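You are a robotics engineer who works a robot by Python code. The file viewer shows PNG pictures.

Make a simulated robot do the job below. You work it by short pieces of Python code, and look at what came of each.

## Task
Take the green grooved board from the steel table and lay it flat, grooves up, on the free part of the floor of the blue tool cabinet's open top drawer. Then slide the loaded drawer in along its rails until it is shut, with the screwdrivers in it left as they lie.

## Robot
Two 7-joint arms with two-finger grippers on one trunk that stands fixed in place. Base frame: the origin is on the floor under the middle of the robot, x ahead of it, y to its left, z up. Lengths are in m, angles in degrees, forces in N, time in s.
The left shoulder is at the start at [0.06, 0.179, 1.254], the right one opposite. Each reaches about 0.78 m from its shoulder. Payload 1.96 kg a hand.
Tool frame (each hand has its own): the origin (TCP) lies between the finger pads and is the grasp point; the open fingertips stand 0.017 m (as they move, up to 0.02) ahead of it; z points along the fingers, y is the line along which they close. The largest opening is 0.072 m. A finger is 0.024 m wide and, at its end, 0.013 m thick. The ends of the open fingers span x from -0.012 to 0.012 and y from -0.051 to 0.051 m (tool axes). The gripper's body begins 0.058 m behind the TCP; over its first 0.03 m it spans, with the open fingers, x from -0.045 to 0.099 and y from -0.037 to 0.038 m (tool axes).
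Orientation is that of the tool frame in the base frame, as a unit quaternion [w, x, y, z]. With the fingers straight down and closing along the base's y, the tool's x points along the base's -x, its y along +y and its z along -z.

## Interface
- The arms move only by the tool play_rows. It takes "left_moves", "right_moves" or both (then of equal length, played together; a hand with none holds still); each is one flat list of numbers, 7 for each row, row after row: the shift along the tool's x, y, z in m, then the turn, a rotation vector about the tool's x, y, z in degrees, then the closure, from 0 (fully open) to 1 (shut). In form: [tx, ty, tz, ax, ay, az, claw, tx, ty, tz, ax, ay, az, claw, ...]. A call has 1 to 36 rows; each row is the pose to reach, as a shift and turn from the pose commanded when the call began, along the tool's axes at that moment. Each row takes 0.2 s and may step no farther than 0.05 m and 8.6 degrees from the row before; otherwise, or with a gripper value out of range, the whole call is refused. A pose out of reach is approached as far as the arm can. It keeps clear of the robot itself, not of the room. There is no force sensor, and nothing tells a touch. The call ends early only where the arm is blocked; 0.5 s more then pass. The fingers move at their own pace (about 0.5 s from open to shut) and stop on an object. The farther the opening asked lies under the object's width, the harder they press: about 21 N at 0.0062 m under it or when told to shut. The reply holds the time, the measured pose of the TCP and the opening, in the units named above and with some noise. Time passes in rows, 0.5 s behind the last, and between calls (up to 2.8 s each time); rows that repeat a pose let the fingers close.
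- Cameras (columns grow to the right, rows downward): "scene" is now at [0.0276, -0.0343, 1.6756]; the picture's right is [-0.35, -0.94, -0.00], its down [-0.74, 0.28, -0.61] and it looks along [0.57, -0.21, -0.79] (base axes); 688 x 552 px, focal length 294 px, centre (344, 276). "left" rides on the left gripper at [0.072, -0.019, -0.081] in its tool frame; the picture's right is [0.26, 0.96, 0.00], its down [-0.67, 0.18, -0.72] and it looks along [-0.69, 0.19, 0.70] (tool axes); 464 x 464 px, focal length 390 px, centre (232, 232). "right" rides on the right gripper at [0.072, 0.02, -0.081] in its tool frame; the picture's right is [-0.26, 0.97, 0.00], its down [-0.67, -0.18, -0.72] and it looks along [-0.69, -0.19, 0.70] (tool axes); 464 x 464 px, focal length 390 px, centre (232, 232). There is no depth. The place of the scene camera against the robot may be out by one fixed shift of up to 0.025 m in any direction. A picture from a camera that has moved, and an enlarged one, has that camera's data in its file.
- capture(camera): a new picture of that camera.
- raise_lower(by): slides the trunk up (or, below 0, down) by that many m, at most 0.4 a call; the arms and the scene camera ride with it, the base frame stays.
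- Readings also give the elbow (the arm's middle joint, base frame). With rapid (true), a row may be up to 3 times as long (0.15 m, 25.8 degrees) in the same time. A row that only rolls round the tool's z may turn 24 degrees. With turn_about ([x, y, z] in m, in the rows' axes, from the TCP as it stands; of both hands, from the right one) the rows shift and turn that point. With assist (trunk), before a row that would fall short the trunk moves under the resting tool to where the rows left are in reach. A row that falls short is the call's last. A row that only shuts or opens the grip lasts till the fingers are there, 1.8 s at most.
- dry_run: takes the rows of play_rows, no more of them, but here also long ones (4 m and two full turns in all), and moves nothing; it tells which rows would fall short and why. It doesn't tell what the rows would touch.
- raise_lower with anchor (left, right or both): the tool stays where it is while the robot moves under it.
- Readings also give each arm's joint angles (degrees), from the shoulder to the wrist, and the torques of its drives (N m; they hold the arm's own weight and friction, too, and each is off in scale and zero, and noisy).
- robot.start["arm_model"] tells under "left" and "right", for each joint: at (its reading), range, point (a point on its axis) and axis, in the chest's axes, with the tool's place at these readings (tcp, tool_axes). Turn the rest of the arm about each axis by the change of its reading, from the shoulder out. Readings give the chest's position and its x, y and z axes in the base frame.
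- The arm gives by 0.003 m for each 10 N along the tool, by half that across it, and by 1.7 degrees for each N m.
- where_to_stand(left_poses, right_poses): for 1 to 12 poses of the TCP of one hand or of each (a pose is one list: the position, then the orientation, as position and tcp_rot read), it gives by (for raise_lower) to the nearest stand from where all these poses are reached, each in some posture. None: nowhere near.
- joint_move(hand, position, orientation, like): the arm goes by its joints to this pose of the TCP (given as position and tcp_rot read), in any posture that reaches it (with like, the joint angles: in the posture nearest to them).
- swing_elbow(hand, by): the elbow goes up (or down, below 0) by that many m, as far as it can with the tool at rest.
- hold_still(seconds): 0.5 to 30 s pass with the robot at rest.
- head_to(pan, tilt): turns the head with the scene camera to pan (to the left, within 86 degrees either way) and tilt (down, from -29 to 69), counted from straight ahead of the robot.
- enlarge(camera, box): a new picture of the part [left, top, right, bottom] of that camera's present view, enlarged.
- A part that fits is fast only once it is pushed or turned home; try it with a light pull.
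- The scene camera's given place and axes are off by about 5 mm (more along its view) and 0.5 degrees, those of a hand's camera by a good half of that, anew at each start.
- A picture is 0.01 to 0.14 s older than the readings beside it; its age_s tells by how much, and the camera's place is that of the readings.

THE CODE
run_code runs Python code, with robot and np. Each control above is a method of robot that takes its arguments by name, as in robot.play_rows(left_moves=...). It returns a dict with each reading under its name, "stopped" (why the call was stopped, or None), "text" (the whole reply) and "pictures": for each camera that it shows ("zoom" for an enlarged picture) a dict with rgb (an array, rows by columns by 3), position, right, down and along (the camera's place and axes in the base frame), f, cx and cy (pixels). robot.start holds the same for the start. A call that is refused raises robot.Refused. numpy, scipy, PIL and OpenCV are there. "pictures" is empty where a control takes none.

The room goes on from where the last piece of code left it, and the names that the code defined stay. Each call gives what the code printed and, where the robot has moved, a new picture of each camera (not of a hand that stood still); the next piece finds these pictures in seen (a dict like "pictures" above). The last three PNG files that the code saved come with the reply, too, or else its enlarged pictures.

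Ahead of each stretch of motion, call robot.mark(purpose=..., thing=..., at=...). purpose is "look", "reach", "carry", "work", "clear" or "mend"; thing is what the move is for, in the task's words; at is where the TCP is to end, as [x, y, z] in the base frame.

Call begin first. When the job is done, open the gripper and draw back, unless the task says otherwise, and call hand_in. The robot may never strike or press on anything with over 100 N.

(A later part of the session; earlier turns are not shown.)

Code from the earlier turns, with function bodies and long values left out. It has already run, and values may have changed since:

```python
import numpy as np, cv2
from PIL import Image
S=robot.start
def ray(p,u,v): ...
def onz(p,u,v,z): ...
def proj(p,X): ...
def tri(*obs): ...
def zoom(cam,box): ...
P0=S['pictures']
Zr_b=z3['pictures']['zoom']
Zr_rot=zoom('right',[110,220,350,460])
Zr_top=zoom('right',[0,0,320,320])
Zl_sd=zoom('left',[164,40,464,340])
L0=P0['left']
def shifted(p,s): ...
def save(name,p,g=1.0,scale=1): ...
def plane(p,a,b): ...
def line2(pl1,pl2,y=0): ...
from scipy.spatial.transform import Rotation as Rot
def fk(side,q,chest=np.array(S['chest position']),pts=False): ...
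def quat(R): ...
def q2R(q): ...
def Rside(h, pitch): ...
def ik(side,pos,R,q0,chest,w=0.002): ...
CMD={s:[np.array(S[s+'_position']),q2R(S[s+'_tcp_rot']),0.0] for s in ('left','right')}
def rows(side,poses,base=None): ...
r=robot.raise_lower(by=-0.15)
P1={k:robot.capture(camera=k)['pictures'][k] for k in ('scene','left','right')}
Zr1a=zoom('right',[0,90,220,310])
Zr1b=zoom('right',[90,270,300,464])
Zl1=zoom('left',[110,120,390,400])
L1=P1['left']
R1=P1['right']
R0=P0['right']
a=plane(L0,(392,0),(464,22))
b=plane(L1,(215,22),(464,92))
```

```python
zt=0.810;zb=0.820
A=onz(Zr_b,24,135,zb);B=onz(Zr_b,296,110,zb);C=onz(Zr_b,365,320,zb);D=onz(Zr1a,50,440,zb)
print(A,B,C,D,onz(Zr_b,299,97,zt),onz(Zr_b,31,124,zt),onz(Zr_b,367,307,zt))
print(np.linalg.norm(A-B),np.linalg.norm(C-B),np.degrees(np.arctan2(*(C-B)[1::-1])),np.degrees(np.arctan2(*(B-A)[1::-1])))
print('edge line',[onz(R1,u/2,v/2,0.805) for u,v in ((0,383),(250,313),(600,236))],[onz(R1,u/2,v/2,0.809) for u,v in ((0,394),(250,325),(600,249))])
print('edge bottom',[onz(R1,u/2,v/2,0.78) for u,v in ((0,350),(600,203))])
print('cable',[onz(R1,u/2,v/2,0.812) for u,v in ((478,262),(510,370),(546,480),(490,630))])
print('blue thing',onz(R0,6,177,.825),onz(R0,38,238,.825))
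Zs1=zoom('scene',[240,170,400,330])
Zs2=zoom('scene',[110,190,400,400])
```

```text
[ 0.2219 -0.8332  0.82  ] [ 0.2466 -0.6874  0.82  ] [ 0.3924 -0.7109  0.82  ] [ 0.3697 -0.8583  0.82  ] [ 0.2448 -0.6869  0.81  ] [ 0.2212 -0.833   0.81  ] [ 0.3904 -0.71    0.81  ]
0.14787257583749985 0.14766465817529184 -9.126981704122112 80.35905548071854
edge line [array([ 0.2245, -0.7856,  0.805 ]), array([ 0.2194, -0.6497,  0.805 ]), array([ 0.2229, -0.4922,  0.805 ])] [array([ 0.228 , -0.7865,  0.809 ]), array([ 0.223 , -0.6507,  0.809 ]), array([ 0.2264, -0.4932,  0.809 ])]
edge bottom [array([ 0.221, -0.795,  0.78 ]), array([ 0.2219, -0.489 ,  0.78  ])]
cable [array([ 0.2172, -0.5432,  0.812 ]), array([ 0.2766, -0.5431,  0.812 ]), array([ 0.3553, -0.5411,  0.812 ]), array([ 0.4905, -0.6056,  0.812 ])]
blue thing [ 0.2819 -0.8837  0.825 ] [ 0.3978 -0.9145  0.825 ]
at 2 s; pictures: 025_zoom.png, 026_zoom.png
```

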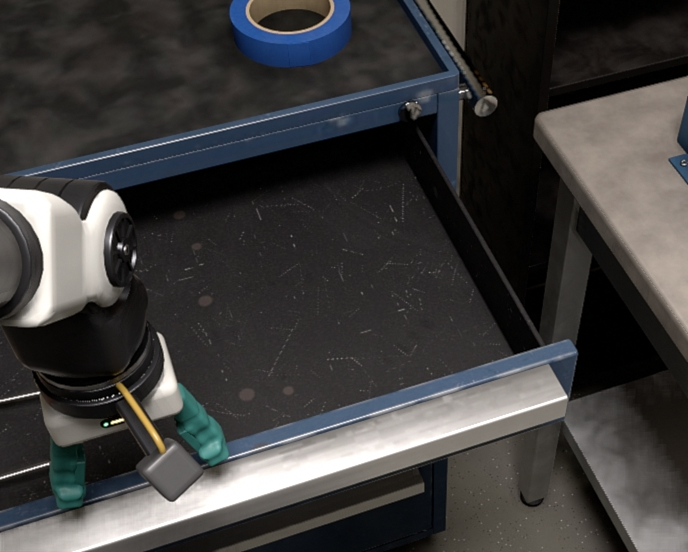

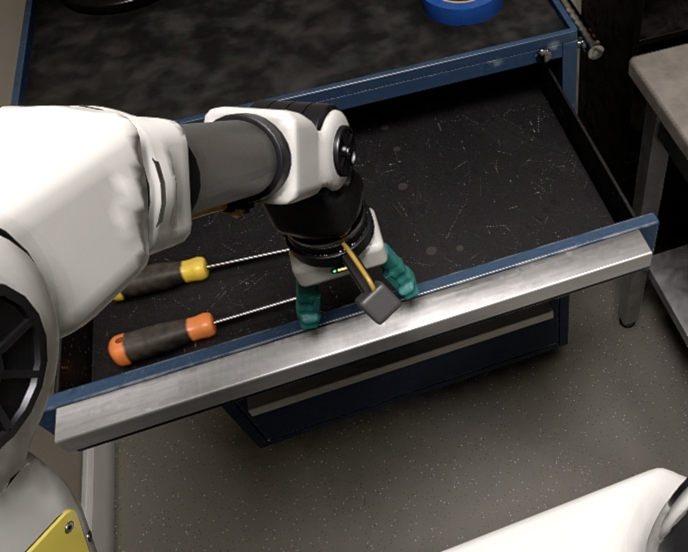

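```python
from scipy.interpolate import PchipInterpolator, CubicSpline
from scipy.spatial.transform import RotationSpline
def plan(side,wps,v=0.035,w=6.0,n=None,start=None,ramp=0.3):
    st=start or CMD[side]
    W=[(np.array(st[0],float),st[1],st[2])]+[(np.array(p,float),R,c) for p,R,c in wps]
    d=[max(np.linalg.norm(b[0]-a[0])/v,np.degrees(Rot.from_matrix(a[1].T@b[1]).magnitude())/w,1e-3) for a,b in zip(W,W[1:])]
    s=np.r_[0,np.cumsum(d)]
    Pp=PchipInterpolator(s,np.array([x[0] for x in W]));Cc=PchipInterpolator(s,[x[2] for x in W])
    Rr=PchipInterpolator(s,np.array([Rot.from_matrix(W[0][1].T@x[1]).as_rotvec() for x in W]))
    N=n or max(3,int(np.ceil(s[-1]/(1-ramp))))
    t=np.linspace(0,1,2001);vel=np.clip(np.minimum(t,1-t)/ramp,0,1);vel=0.5-0.5*np.cos(np.pi*vel);u=np.cumsum(vel);u=(u-u[0])/(u[-1]-u[0])
    ss=np.interp(np.arange(1,N+1)/N,t,u)*s[-1]
    return [(Pp(x),W[0][1]@Rot.from_rotvec(Rr(x)).as_matrix(),float(np.clip(Cc(x),0,1))) for x in ss]
def steps(side,ps):
    a=[CMD[side]]+list(ps)
    return len(ps),max(np.linalg.norm(y[0]-x[0]) for x,y in zip(a,a[1:])),max(np.degrees(Rot.from_matrix(x[1].T@y[1]).magnitude()) for x,y in zip(a,a[1:]))
def report(r,side):
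    p=np.array(r[side+'_position']);R=q2R(r[side+'_tcp_rot'])
    print('stopped',r['stopped'],'t',r['time_s'],'pos',p,'err',p-CMD[side][0],'rot err',np.degrees(Rot.from_matrix(R@CMD[side][1].T).as_rotvec()).round(2),'grip',r[side+'_grip_width'])
    print(' q',r[side+'_joint angles'],'tau',r[side+'_joint torques'],'elbow',r[side+'_elbow'],'chest',r['chest position'])
def go(side,ps):
    r=robot.play_rows(**{side+'_moves':rows(side,ps)})
    CMD[side]=[np.array(ps[-1][0]),ps[-1][1],ps[-1][2]]
    report(r,side)
    if r['stopped']: print(r['text'])
    return r
def dry(side,ps): print(steps(side,ps),robot.dry_run(**{side+'_moves':rows(side,ps)})['text'])
Rp=Rside(-75,55)
hover=np.array([0.313,-0.760,0.880])
ps=plan('right',[([0.265,-0.70,0.945],Rside(-78,62),0.9),(hover,Rp,1)])
dry('right',ps)
robot.mark(purpose='reach',thing='green grooved board',at=list(map(float,hover)))
r=go('right',ps)
print(r['left_position'])
```

```text
(14, np.float64(0.035604308669975444), np.float64(4.80588580968834)) every row is in reach
stopped None t 6.2 pos [ 0.3125 -0.7574  0.8818] err [-0.0005  0.0026  0.0018] rot err [ 0.01 -0.1   0.34] grip 0.0
 q [61.4, 62.1, -5.8, 65.8, -6.1, 17.8, -72.5] tau [-0.28, -16.5, -0.9, -5.81, -0.14, -0.61, -0.03] elbow [0.1797, -0.4038, 1.2022] chest [0.001, -0.0023, 1.1063]
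[0.4036, 0.0184, 0.9854]
at 6 s; pictures: scene, right
```

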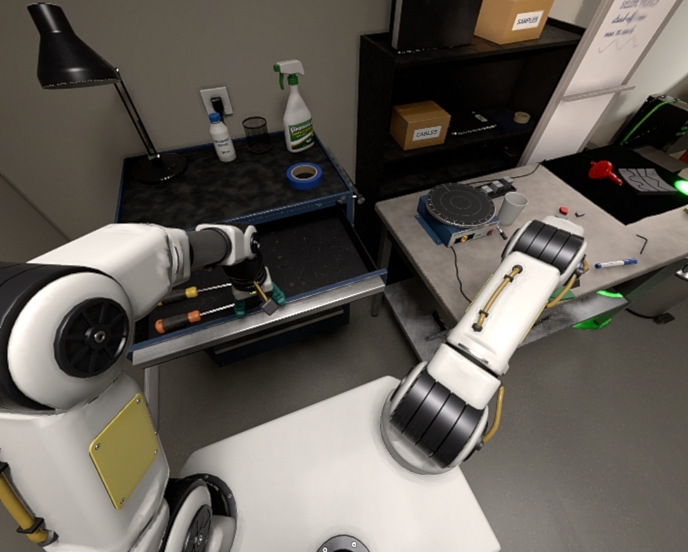

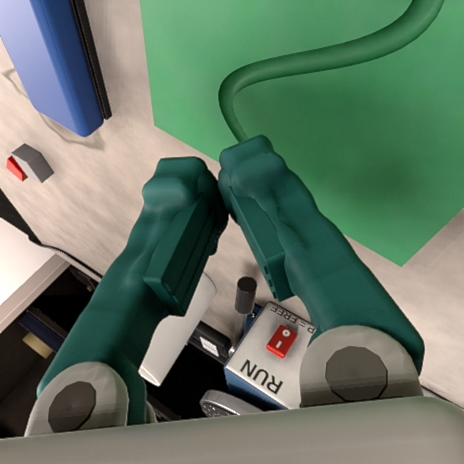

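```python
R2=seen['right'];r2=r
print('C',tri((Zr_b,365,320),(Zr1a,298,423),(R2,401,266)),onz(R2,401,266,zb))
print('D',tri((Zr1a,50,440),(R2,153,126)),onz(R2,153,126,zb))
Zg=zoom('right',[110,120,350,360])
def intool(p,r,side='right'):
    Rt=q2R(r[side+'_tcp_rot']);t=np.array(r[side+'_position']);q=dict(p)
    q['position']=Rt.T@(p['position']-t)
    for k in ('right','down','along'): q[k]=Rt.T@p[k]
    return q
def onx(p,u,v,x):
    o,d=ray(p,u,v);return o+d*(x-o[0])/d[0]
T2=intool(R2,r2);print(T2['position'],T2['along'])
T0=intool(R0,S)
def overlay(p,T,name):
    im=cv2.resize(p['rgb'],None,fx=2,fy=2,interpolation=cv2.INTER_CUBIC).copy()
    for y in np.arange(-0.05,0.051,0.01):
        a=proj(T,[0.011,y,0.02])*2;b=proj(T,[0.011,y,-0.05])*2;cv2.line(im,tuple(a.astype(int)),tuple(b.astype(int)),(255,255,0) if abs(y)<1e-6 else (255,0,0),1)
    for z_ in np.arange(-0.05,0.021,0.01):
        a=proj(T,[0.011,-0.05,z_])*2;b=proj(T,[0.011,0.05,z_])*2;cv2.line(im,tuple(a.astype(int)),tuple(b.astype(int)),(255,255,0) if abs(z_)<1e-6 else (255,0,0),1)
    save(name,im,0.7)
for T in (T0,T2): T['position']=np.array([0.072,0.02,-0.081])
overlay(R2,T2,'a.png');overlay(R0,T0,'b.png');save('c.png',Zg,0.6,2)
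```

```text
C (array([ 0.3926, -0.7109,  0.8189]), [0.0006, 0.0009, 0.0015]) [ 0.3888 -0.7106  0.82  ]
D (array([ 0.3791, -0.8688,  0.8114]), [0.0003, 0.0003]) [ 0.3684 -0.8582  0.82  ]
[ 0.0718  0.0169 -0.0806] [-0.6885 -0.1882  0.7003]
at 6 s; pictures: a.png, b.png, c.png
```

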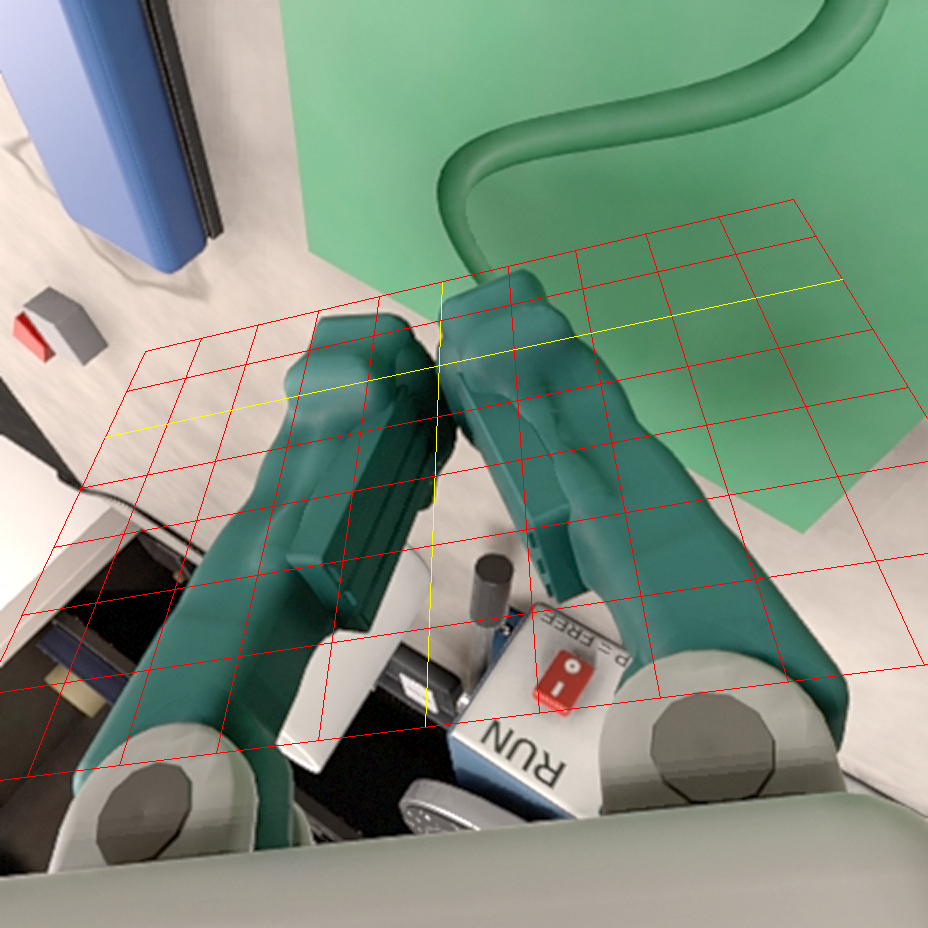

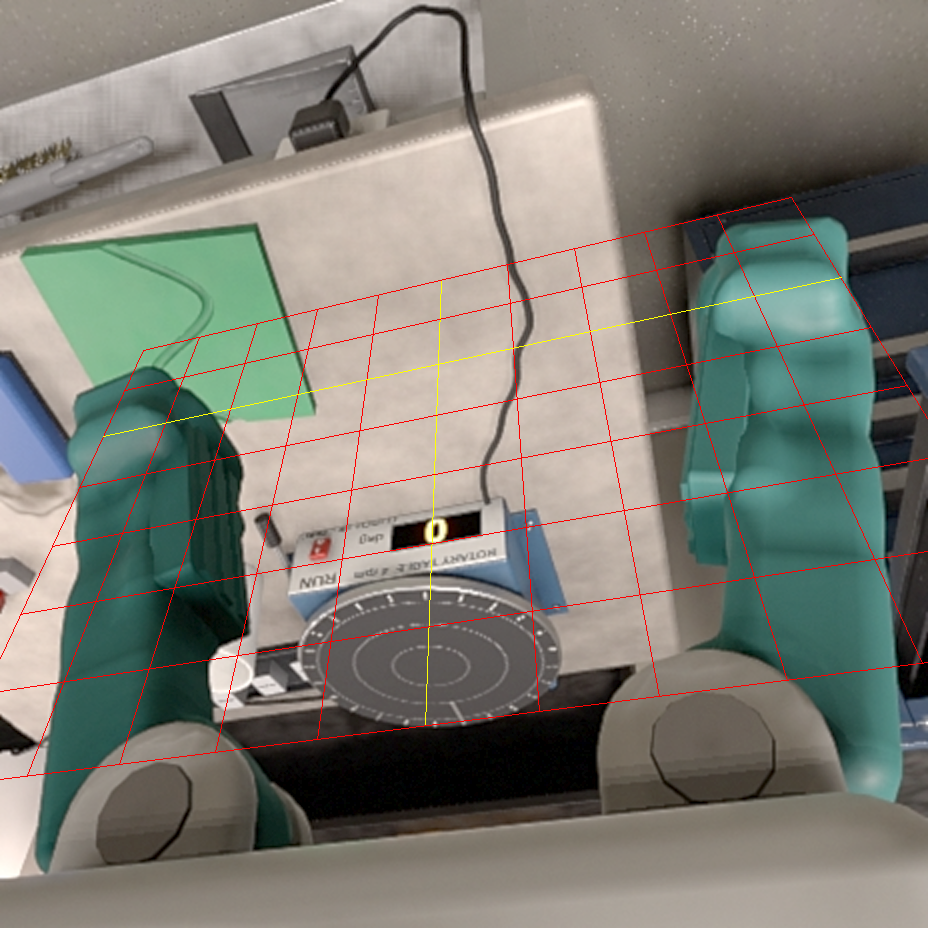

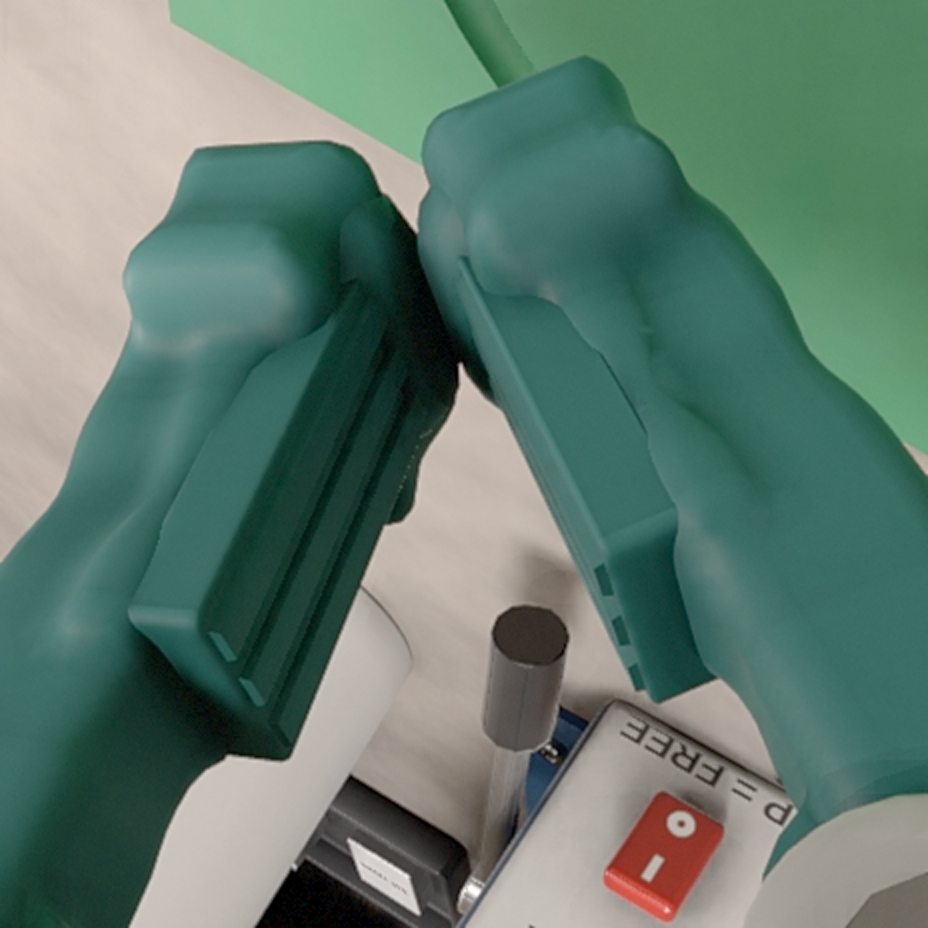

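```python
press=np.array([0.313,-0.760,0.8375])
robot.mark(purpose='reach',thing='green grooved board',at=list(map(float,press)))
ps=plan('right',[(press,Rp,1)],n=6,ramp=0.45)
r=go('right',ps)
```

```text
stopped None t 7.5 pos [ 0.3122 -0.7576  0.8374] err [-0.0008  0.0024 -0.0001] rot err [-0.   -0.03  0.2 ] grip 0.0
 q [61.2, 68.5, -6.3, 62.5, -6.2, 14.9, -71.5] tau [-0.27, -16.68, -1.09, -5.57, -0.14, -0.63, 0.0] elbow [0.1829, -0.4128, 1.1755] chest [0.0011, -0.0024, 1.1063]
at 8 s; pictures: scene, right
```

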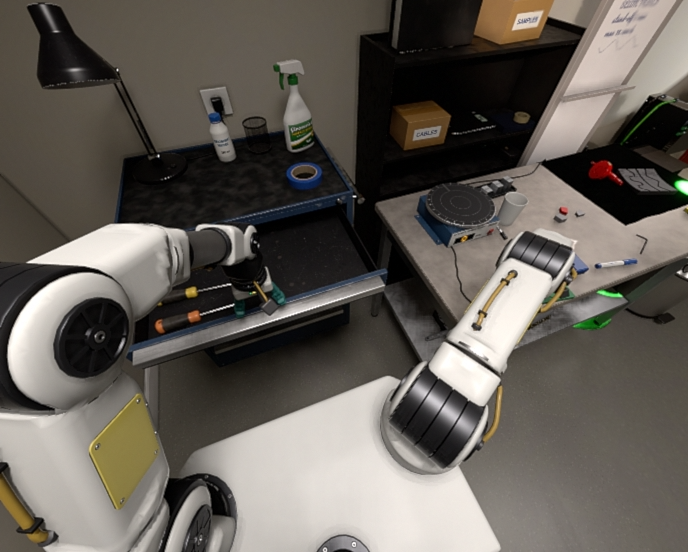

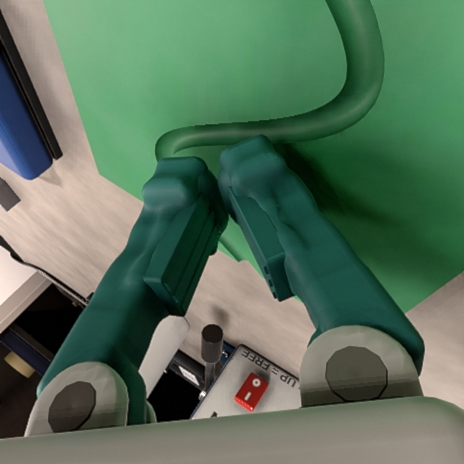

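```python
R3=seen['right'];r3=r
print('D',tri((R2,153,126),(R3,98,174)),tri((Zr1a,50,440),(R2,153,126),(R3,98,174)))
def warp(p,z,x0=0.15,x1=0.45,y0=-0.92,y1=-0.62,res=0.0005):
    xs=np.arange(x1,x0,-res);ys=np.arange(y1,y0,-res);X,Y=np.meshgrid(xs,ys,indexing='ij')
    Q=np.stack([X,Y,np.full_like(X,z)],-1)-p['position'];w=Q@p['along']
    u=p['cx']+p['f']*(Q@p['right'])/w-0.5;v=p['cy']+p['f']*(Q@p['down'])/w-0.5;u[w<0.01]=-9
    return cv2.remap(p['rgb'],u.astype(np.float32),v.astype(np.float32),cv2.INTER_LINEAR)
ims=[]
for z_ in (0.820,0.816,0.812):
    g=[cv2.cvtColor(warp(p,z_,0.2,0.42,-0.88,-0.66),cv2.COLOR_RGB2GRAY) for p in (Zr_b,R2,R3)]
    ims.append(np.stack(g,-1))
save('a.png',np.hstack(ims))
print(R2['position'],R3['position'])
for rr in (r2,r3): print(fk('right',rr['right_joint angles'],np.array(rr['chest position']))[0])
```

```text
D (array([ 0.3748, -0.8639,  0.8149]), [0.0004, 0.0004]) (array([ 0.3757, -0.8649,  0.8144]), [0.0003, 0.0005, 0.0005])
[ 0.2273 -0.7185  0.938 ] [ 0.2278 -0.7177  0.8937]
[ 0.3117 -0.7573  0.8863]
[ 0.3119 -0.757   0.8431]
at 8 s; pictures: a.png
```

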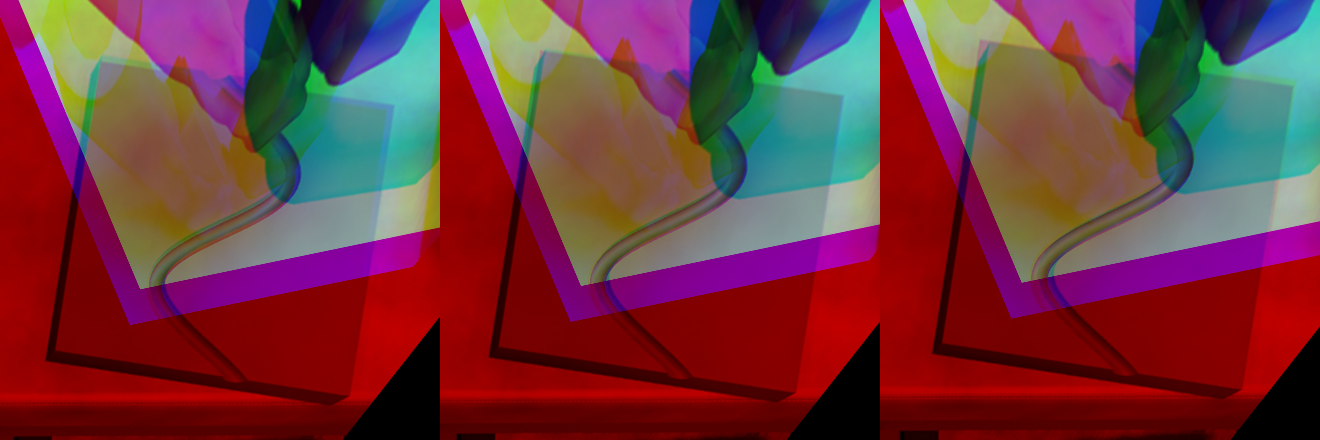

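```python
press=np.array([0.313,-0.760,0.8325])
robot.mark(purpose='work',thing='green grooved board',at=list(map(float,press)))
r=go('right',plan('right',[(press,Rp,1)],n=2,ramp=0.45))
```

```text
stopped None t 8.4 pos [ 0.3142 -0.7573  0.834 ] err [0.0012 0.0027 0.0015] rot err [ 0.01 -0.1   0.34] grip 0.0
 q [61.2, 69.2, -6.3, 61.9, -6.2, 14.6, -71.4] tau [-0.13, -16.63, -0.98, -5.69, -0.12, -0.63, 0.0] elbow [0.1857, -0.4159, 1.1715] chest [0.001, -0.0024, 1.1063]
at 8 s; pictures: scene, right
```

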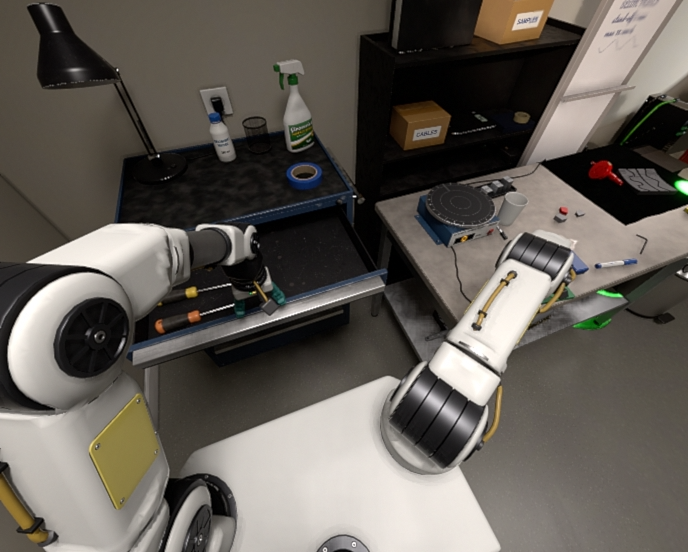

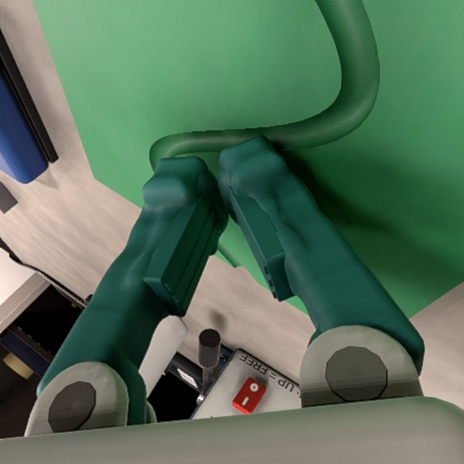

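```python
R4=seen['right'];r4=r
def gradimg(p,z,box):
    g=cv2.cvtColor(warp(p,z,*box),cv2.COLOR_RGB2GRAY).astype(np.float32);return cv2.GaussianBlur(g,(0,0),1)-cv2.GaussianBlur(g,(0,0),6)
def zfit(pa,pb,box,zs):
    out=[]
    for z_ in zs:
        a=gradimg(pa,z_,box);b=gradimg(pb,z_,box);out.append((a*b).sum()/np.sqrt((a*a).sum()*(b*b).sum()))
    i=np.argmax(out);return zs[i],out[i]
zs=np.arange(0.795,0.83,0.0005)
box=(0.278,0.30,-0.775,-0.735)
print(zfit(R2,R3,box,zs),zfit(R2,R4,box,zs),zfit(Zr_b,R4,box,zs),zfit(Zr_b,R3,box,zs))
print('D',tri((R2,153,126),(R4,94,177)))
print(R4['position'],fk('right',r4['right_joint angles'],np.array(r4['chest position']))[0])
Zt=zoom('right',[190,90,350,250]);save('a.png',Zt,0.6,2)
```

```text
(np.float64(0.8219999999999971), np.float32(0.3523912)) (np.float64(0.8154999999999978), np.float32(0.34248236)) (np.float64(0.8144999999999979), np.float32(0.5248257)) (np.float64(0.8169999999999976), np.float32(0.6241536))
D (array([ 0.3763, -0.8663,  0.8133]), [0.0001, 0.0001])
[ 0.2267 -0.7182  0.8898] [ 0.3126 -0.7578  0.8398]
at 8 s; pictures: a.png
```

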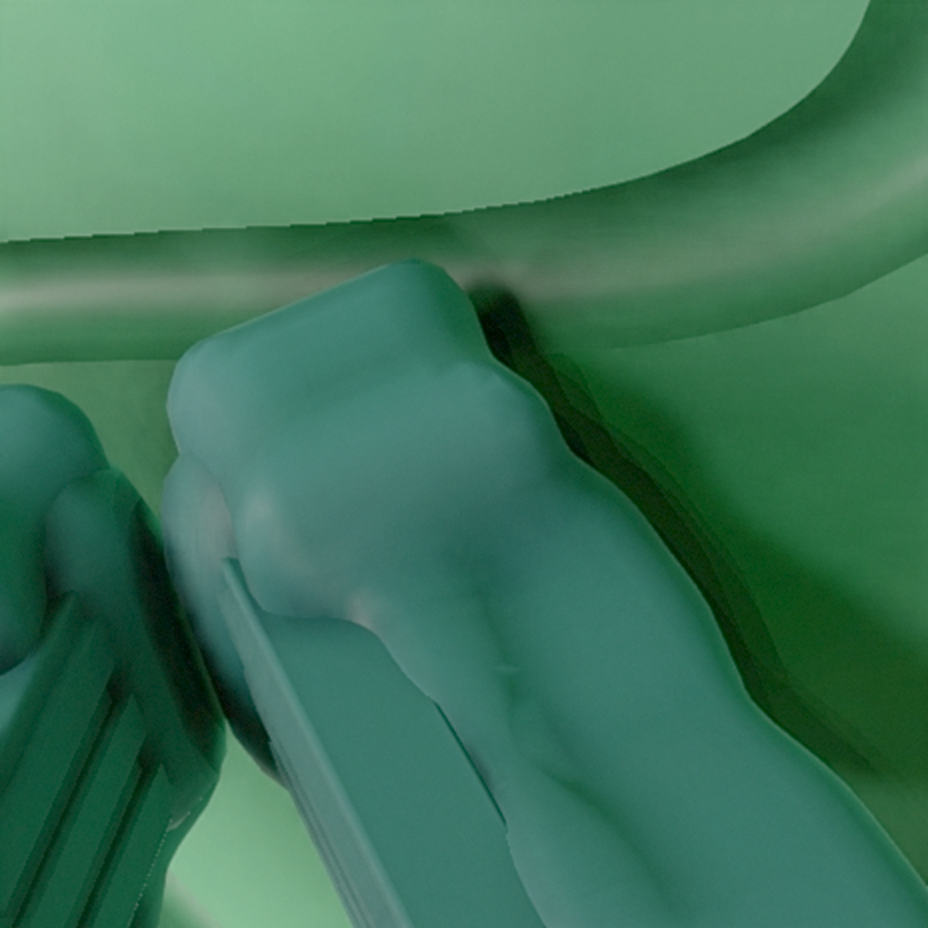

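```python
press=np.array([0.313,-0.760,0.828])
robot.mark(purpose='work',thing='green grooved board',at=list(map(float,press)))
r=go('right',plan('right',[(press,Rp,1)],n=2,ramp=0.45))
```

```text
stopped None t 9.1 pos [ 0.3129 -0.759   0.8322] err [-0.0001  0.001   0.0042] rot err [-0.1  -0.12  0.34] grip 0.0
 q [61.2, 69.8, -6.3, 61.6, -6.2, 14.4, -71.3] tau [0.58, -14.43, -1.04, -5.02, -0.12, -0.32, -0.02] elbow [0.1854, -0.4124, 1.168] chest [0.0023, -0.0, 1.1049]
at 9 s; pictures: scene
```

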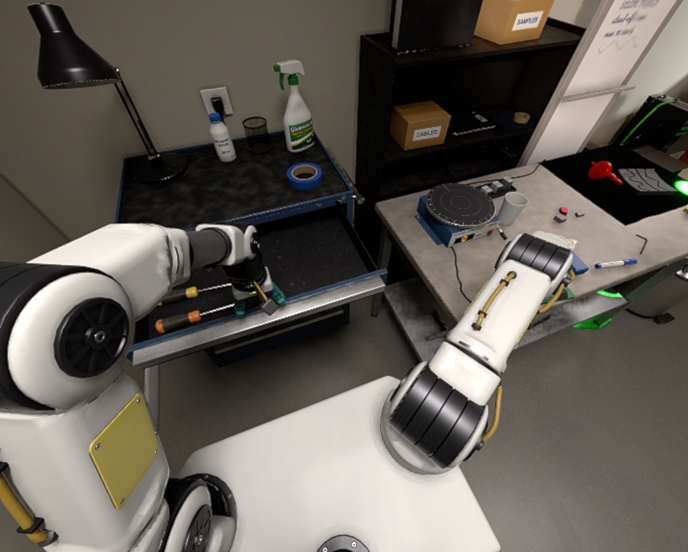

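```python
zb=0.814
A=onz(Zr_b,24,135,zb);B=onz(Zr_b,296,110,zb);C=onz(Zr_b,365,320,zb);print(A,B,C,(A+C)/2)
end=np.array([0.2535,-0.700,0.8248])
robot.mark(purpose='work',thing='green grooved board',at=list(map(float,end)))
a=np.array([0.313,-0.760,0.8252])
ps=[(a,Rp,1)]+plan('right',[(end,Rp,1)],n=11,ramp=0.35,start=(a,Rp,1))
r=go('right',ps)
```

```text
[ 0.2243 -0.8379  0.814 ] [ 0.2494 -0.69    0.814 ] [ 0.3972 -0.7138  0.814 ] [ 0.3108 -0.7758  0.814 ]
stopped None t 11.7 pos [ 0.2544 -0.6993  0.8318] err [0.0009 0.0007 0.007 ] rot err [-0.55 -0.29  0.37] grip 0.0
 q [63.0, 56.3, -6.9, 90.4, -8.0, -2.0, -72.2] tau [-0.01, -7.08, -0.97, 0.3, -0.02, 1.13, 0.03] elbow [0.1662, -0.3991, 1.2264] chest [0.0006, -0.0004, 1.1055]
at 12 s; pictures: scene, right
```

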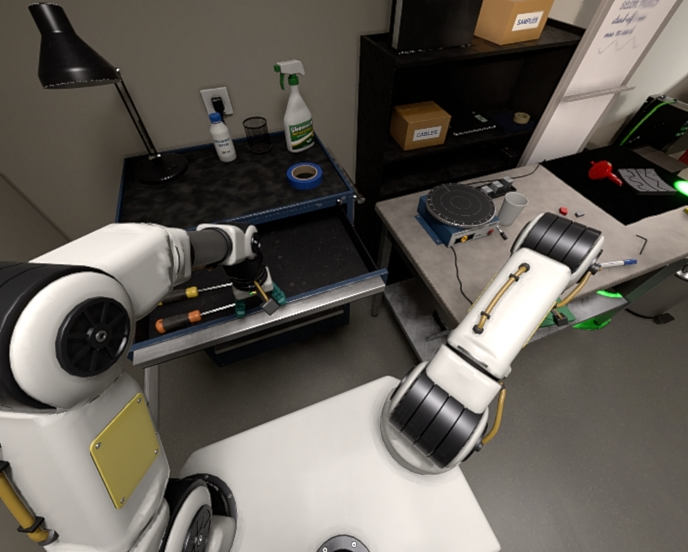

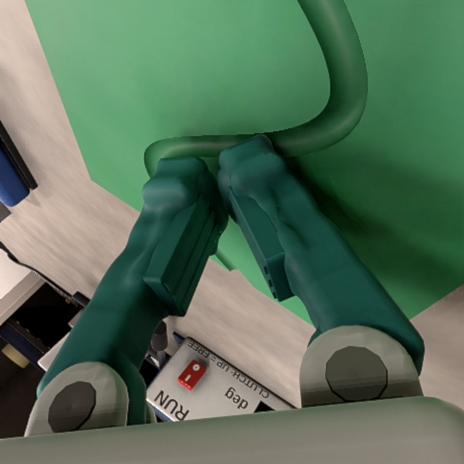

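```python
R5=seen['right'];r5=r
def fitedges(p,z):
    D_=onz(p,90,179,z);a=onz(p,26,0,z);f=onz(p,310,322,z);b1=onz(p,420,313,z);b2=onz(p,464,284,z)
    print(D_,np.degrees(np.arctan2(*(D_-a)[1::-1])),np.degrees(np.arctan2(*(f-D_)[1::-1]))-90,b1,b2)
    return D_
Dn=fitedges(R5,0.814)
print('before',onz(R4,94,177,.814),onz(R3,98,174,.814))
Zs3=zoom('scene',[500,270,610,360])
Image.fromarray(np.hstack([warp(R4,0.814),warp(R5,0.814),warp(Zr_b,0.814)])).save('a.png')
save('b.png',Zs3,0.8)
```

```text
[ 0.3191 -0.8085  0.814 ] -10.063118013104216 -7.8152497949481585 [ 0.2869 -0.6423  0.814 ] [ 0.2635 -0.6387  0.814 ]
before [ 0.3748 -0.865   0.814 ] [ 0.3768 -0.8653  0.814 ]
at 12 s; pictures: a.png, b.png
```

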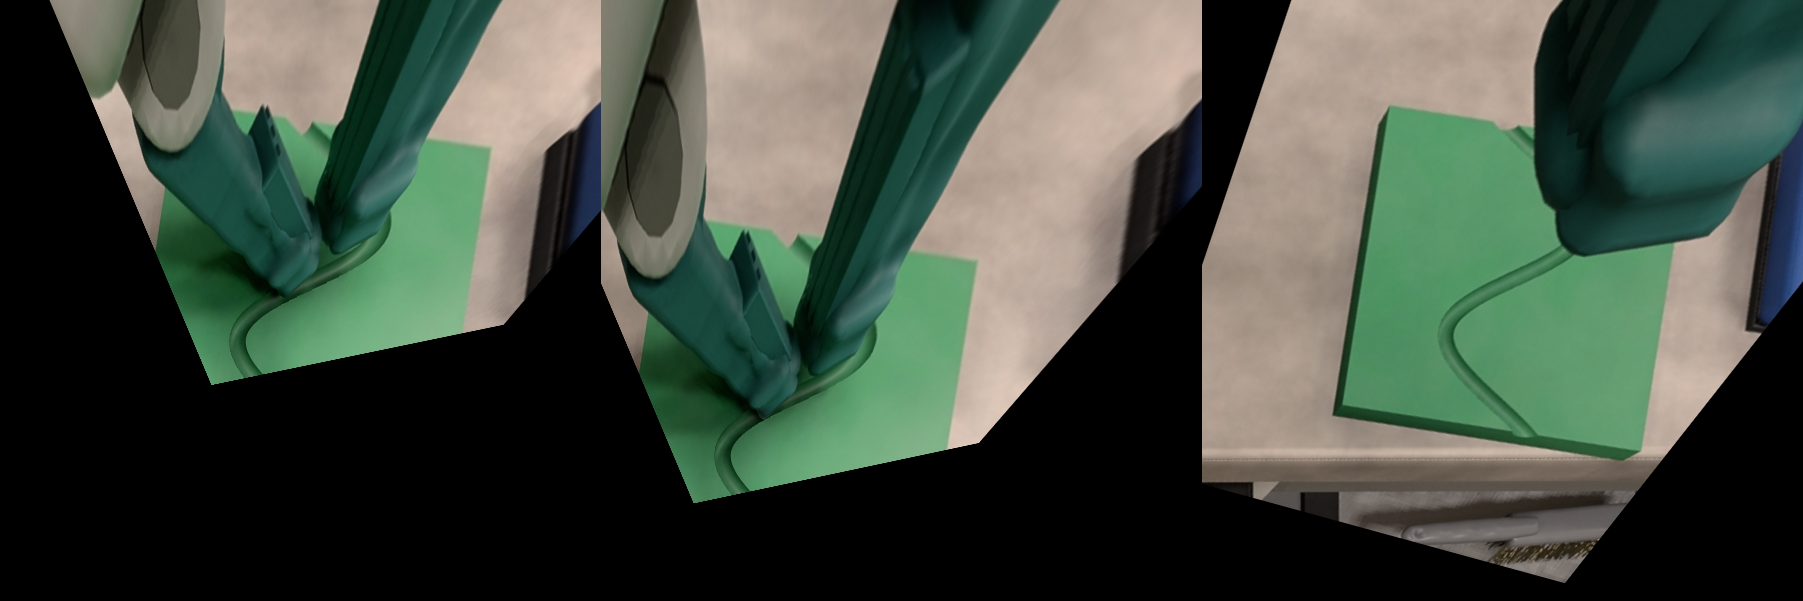

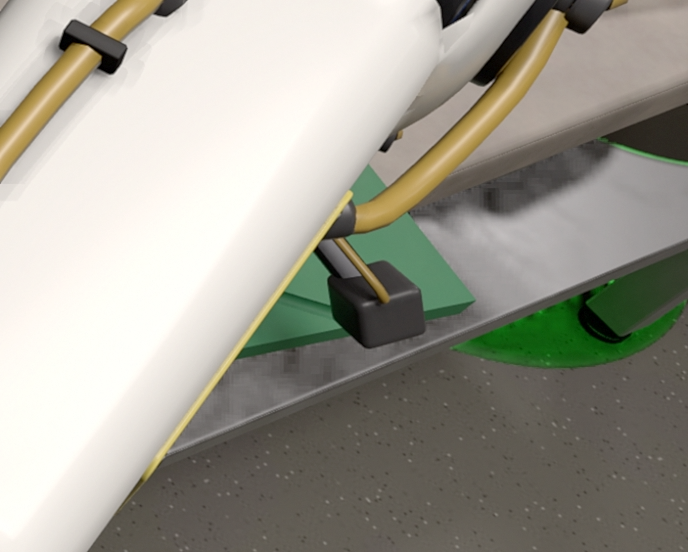

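```python
def handpts(claw):
    h=0.036*(1-claw);pts=[]
    for s_ in (-1,1):
        for x in (-.012,.012):
            pts+=[(x,s_*h,.019),(x,s_*(h+.014),.017),(x,s_*(h*.6+.028),-.02),(x,s_*.046,-.05)]
    for x in (-.045,0,.05,.099):
        for y in (-.04,.04):
            pts+=[(x,y,-.058),(x,y,-.09)]
    for a in np.arange(0,360,45):
        for z_ in (-.12,-.16,-.2,-.23): pts.append((.05*np.cos(np.radians(a)),.05*np.sin(np.radians(a)),z_))
    return np.array(pts)
def boxdist(P,c,half,yaw=0):
    Rz=Rot.from_euler('z',yaw,degrees=True).as_matrix();q=np.abs((P-np.array(c))@Rz)-np.array(half)
    return (np.linalg.norm(np.maximum(q,0),axis=1)+np.minimum(q.max(1),0)).min()
com=np.array([0.254,-0.719,0.807])
Rg=Rside(-20,0);pinch=np.array([0.196,-0.698,0.807]);pre=pinch-0.055*Rg[:,2]
wps=[([0.247,-0.698,0.858],Rside(-75,50),1),([0.185,-0.688,0.872],Rside(-58,26),0.7),([0.140,-0.678,0.845],Rside(-33,7),0.4),(pre,Rg,0.3)]
ps=plan('right',wps,v=0.03,w=6.5,ramp=0.22)
q=np.array(r['right_joint angles']);c=np.array(r['chest position'])
for p,R_,cl in ps:
    H=handpts(cl)@R_.T+p;q,e1,e2=ik('right',p,R_,q,c,0.02)
    print(p,round(cl,2),'board',round(boxdist(H,com,(.075,.075,.006),-9),3),'table',round(boxdist(H,(.524,-1.0,.76),(.3,.525,.042)),3),q.round(0))
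dry('right',ps+[(pinch,Rg,0.3)])
```

```text
[ 0.2533 -0.6999  0.8267] 1.0 board -0.004 table 0.003 [ 63.  58.  -7.  89.  -8.  -1. -72.]
[ 0.2517 -0.6993  0.8393] 1.0 board 0.004 table 0.015 [ 62.  56.  -8.  91.  -8.  -3. -72.]
[ 0.2471 -0.698   0.8579] 1.0 board 0.023 table 0.034 [ 61.  52. -10.  95.  -7.  -7. -72.]
[ 0.2376 -0.6961  0.8634] 0.98 board 0.028 table 0.039 [ 61.  51. -11. 100.  -8. -15. -73.]
[ 0.224  -0.694   0.8675] 0.92 board 0.031 table 0.042 [ 65.  50.  -9. 104. -12. -25. -73.]
[ 0.2087 -0.6918  0.8703] 0.84 board 0.031 table 0.042 [ 69.  51.  -9. 107. -20. -35. -73.]
[ 0.1941 -0.6896  0.8717] 0.75 board 0.03 table 0.045 [ 73.  52.  -9. 108. -27. -45. -72.]
[ 0.1822 -0.6874  0.8719] 0.68 board 0.029 table 0.049 [ 77.  54.  -9. 108. -33. -53. -72.]
[ 0.1704 -0.685   0.8698] 0.62 board 0.025 table 0.054 [ 80.  57. -10. 107. -40. -61. -72.]
[ 0.1586 -0.6823  0.8653] 0.56 board 0.022 table 0.059 [ 83.  61. -11. 103. -46. -68. -71.]
[ 0.1484 -0.68    0.859 ] 0.5 board 0.024 table 0.064 [ 86.  66. -12.  99. -52. -75. -70.]
[ 0.1417 -0.6784  0.8514] 0.44 board 0.027 table 0.067 [ 88.  71. -13.  93. -57. -81. -69.]
[ 0.14   -0.678   0.8427] 0.39 board 0.025 table 0.066 [ 90.  76. -13.  85. -61. -86. -67.]
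[ 0.1406 -0.6782  0.8287] 0.35 board 0.023 table 0.062 [ 91.  82. -14.  76. -65. -90. -65.]
[ 0.1425 -0.6787  0.8149] 0.32 board 0.023 table 0.06 [ 92.  88. -14.  67. -67. -92. -62.]
[ 0.144  -0.6791  0.8081] 0.3 board 0.026 table 0.058 [ 93.  92. -14.  62. -68. -94. -61.]
[ 0.1443 -0.6792  0.807 ] 0.3 board 0.027 table 0.058 [ 93.  92. -14.  61. -68. -94. -60.]
(18, np.float64(0.05499999999999999), np.float64(7.030574847545008)) every row is in reach
at 12 s; pictures: scene
```

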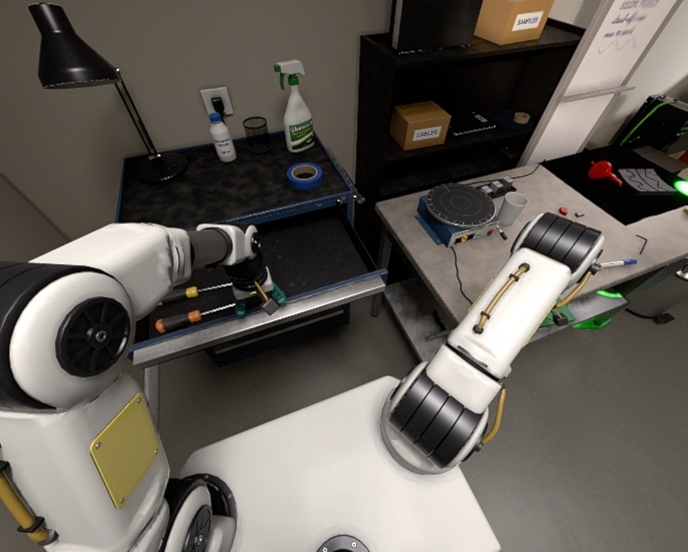

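```python
robot.mark(purpose='reach',thing='green grooved board',at=list(map(float,pre)))
r=go('right',ps);r6=r
```

```text
stopped None t 15.5 pos [ 0.1429 -0.6762  0.8088] err [-0.0014  0.003   0.0018] rot err [-0.02 -0.11  0.19] grip 0.0502
 q [94.3, 89.9, -12.0, 64.0, -70.7, -93.6, -61.7] tau [-0.47, -15.27, -0.24, -3.66, 0.6, -0.88, -0.05] elbow [0.0332, -0.4493, 1.073] chest [0.0003, -0.0011, 1.1027]
at 15 s; pictures: scene, right
```

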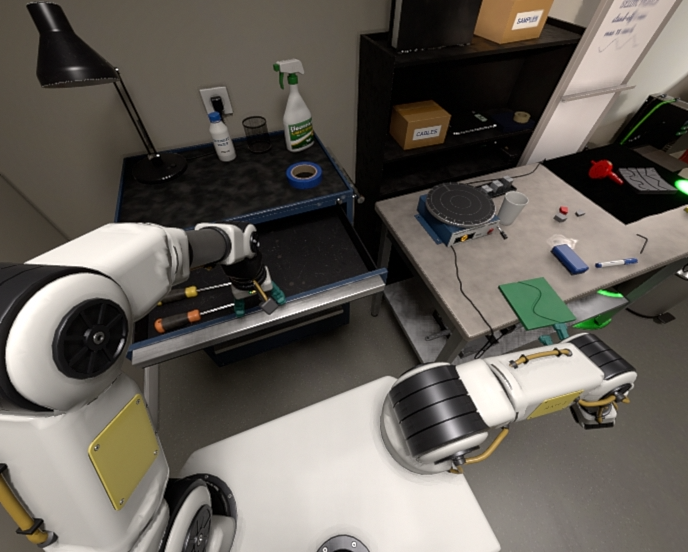

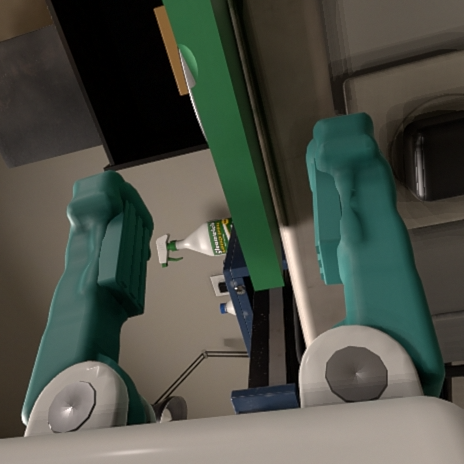

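```python
R6=seen['right'];S6=seen['scene']
def onplane(p,u,v,p0,n):
    o,d=ray(p,u,v);return o+d*((np.array(p0)-o)@n)/(d@n)
yaw=np.radians(-9);ex=np.array([np.cos(yaw),np.sin(yaw),0]);ey=np.array([-np.sin(yaw),np.cos(yaw),0])
for name,uv in {'Btop':(254,290),'Bbot':(283,286),'top':(163,0),'bot':(210,0),'g1':(178,45),'g2':(191,93)}.items():
    print(name,onplane(R6,*uv,com-0.075*ex,ex))
print('B pred',com-0.075*ex+0.075*ey,'cam',R6['position'])
Zs6=zoom('scene',[480,260,600,360])
Zr6=zoom('right',[130,0,430,320])
```

```text
Btop [ 0.1945 -0.6155  0.8181]
Bbot [ 0.1945 -0.6151  0.8044]
top [ 0.1755 -0.7351  0.8175]
bot [ 0.1761 -0.7315  0.8039]
g1 [ 0.1775 -0.7225  0.8173]
g2 [ 0.1799 -0.7075  0.8181]
B pred [ 0.1917 -0.6332  0.807 ] cam [ 0.0426 -0.7174  0.7883]
at 15 s; pictures: 045_zoom.png, 046_zoom.png
```

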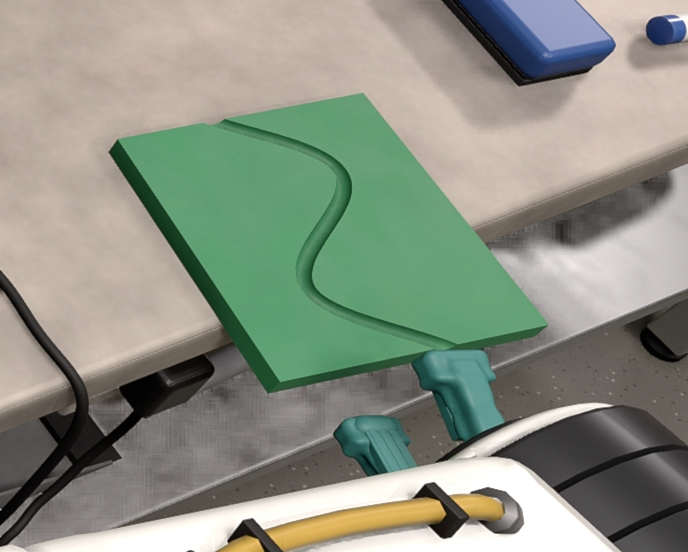

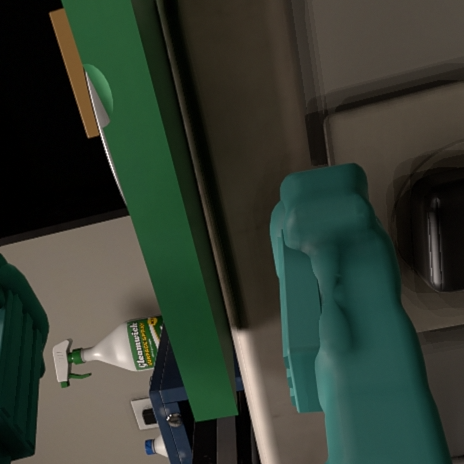

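```python
Zs6b=zoom('scene',[405,165,525,261])
for zz in (0.80,0.815,0.83):
    P=[onz(Zs6,u,v,zz) for u,v in ((547,325),(276,382),(118,139),(363,93))]
    print(zz,np.array(P).round(4).tolist(),[round(np.linalg.norm(P[i]-P[(i+1)%4]),4) for i in range(4)],np.degrees(np.arctan2(*(P[2]-P[1])[1::-1])),np.degrees(np.arctan2(*(P[1]-P[0])[1::-1])))
    print('  edge',onz(Zs6,0,408,zz-0.014),onz(Zs6,218,328,zz-0.014),onz(Zs6,688,143,zz-0.014))
Rt=q2R(r['right_tcp_rot']);t=np.array(r['right_position'])
for y in (-.025,-.038,.025,.038):
    print(y,[proj(Zs6,t+Rt@np.array([x,y,.018])).round(0) for x in (-.012,.012)])
print(intool(R6,r)['position'])
```

```text
0.8 [[0.1796, -0.7859, 0.8], [0.2019, -0.6347, 0.8], [0.3514, -0.658, 0.8], [0.3294, -0.8077, 0.8]] [np.float64(0.1528), np.float64(0.1513), np.float64(0.1513), np.float64(0.1514)] -8.852811013782748 81.57726743196069
  edge [ 0.242  -0.5073  0.786 ] [ 0.2406 -0.6401  0.786 ] [ 0.2436 -0.9669  0.786 ]
0.815 [[0.1764, -0.7703, 0.815], [0.1983, -0.6223, 0.815], [0.3447, -0.6451, 0.815], [0.3232, -0.7917, 0.815]] [np.float64(0.1496), np.float64(0.1482), np.float64(0.1482), np.float64(0.1483)] -8.85281101378278 81.5772674319607
  edge [ 0.2376 -0.4977  0.801 ] [ 0.2362 -0.6278  0.801 ] [ 0.2392 -0.948   0.801 ]
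0.83 [[0.1732, -0.7548, 0.83], [0.1947, -0.6099, 0.83], [0.338, -0.6323, 0.83], [0.3169, -0.7758, 0.83]] [np.float64(0.1464), np.float64(0.145), np.float64(0.145), np.float64(0.1452)] -8.852811013782775 81.57726743196069
  edge [ 0.2333 -0.4881  0.816 ] [ 0.2319 -0.6156  0.816 ] [ 0.2348 -0.929   0.816 ]
-0.025 [array([431., 393.]), array([482., 392.])]
-0.038 [array([447., 380.]), array([499., 379.])]
0.025 [array([373., 439.]), array([422., 438.])]
0.038 [array([359., 450.]), array([407., 450.])]
[ 0.0728  0.0203 -0.0804]
at 15 s; pictures: 047_zoom.png
```

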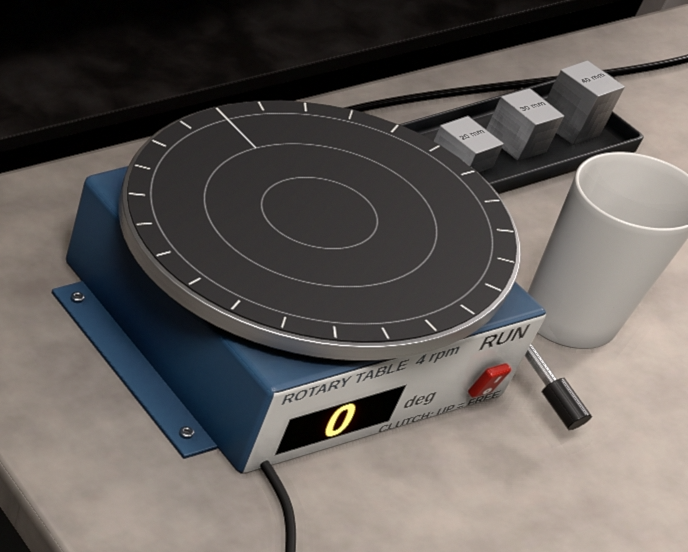

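```python
pinch=np.array([0.1905,-0.6955,0.8055])
robot.mark(purpose='reach',thing='green grooved board',at=list(map(float,pinch)))
ps=plan('right',[(pinch,Rg,0.4)],n=6,ramp=0.45)+[(pinch,Rg,1.0)]
r=go('right',ps);r7=r
```

```text
stopped None t 17.9 pos [ 0.1884 -0.6943  0.8066] err [-0.0021  0.0012  0.0011] rot err [-0.21  0.15  0.19] grip 0.0126
 q [90.0, 91.5, -9.7, 59.6, -68.0, -88.5, -59.9] tau [-0.09, -15.64, -0.19, -3.94, 0.61, -0.96, -0.03] elbow [0.0535, -0.4466, 1.0612] chest [0.0005, -0.0012, 1.1027]
at 18 s; pictures: scene, right
```

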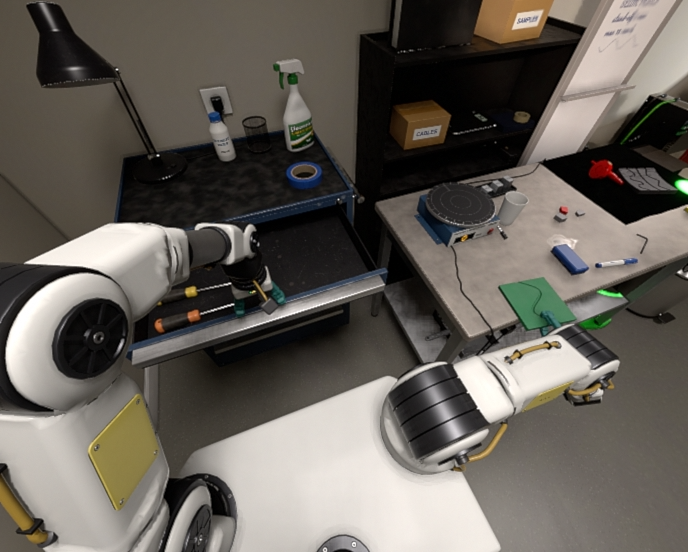

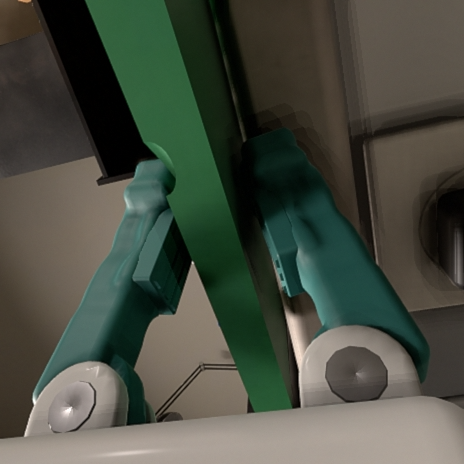

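```python
R7=seen['right'];S7=seen['scene']
Zs7=zoom('scene',[480,260,600,360]);Zr7=zoom('right',[0,0,464,464])
robot.mark(purpose='carry',thing='green grooved board',at=[0.19,-0.695,0.856])
r=robot.raise_lower(by=0.05)
for s in CMD: CMD[s][0]=CMD[s][0]+np.array([0,0,.05])
report(r,'right');r8=r
Zs8=zoom('scene',[480,260,600,360])
```

```text
stopped None t 19.1 pos [ 0.1886 -0.6942  0.8556] err [-0.0019  0.0013  0.0001] rot err [-0.16  0.09  0.26] grip 0.0126
 q [90.8, 91.3, -8.4, 59.8, -69.3, -87.9, -60.3] tau [-0.5, -15.62, 0.22, -4.14, 0.73, -1.22, -0.04] elbow [0.0507, -0.4471, 1.113] chest [0.0009, -0.0016, 1.1534]
at 19 s; pictures: scene, right, left, 050_zoom.png, 051_zoom.png, 053_zoom.png
```

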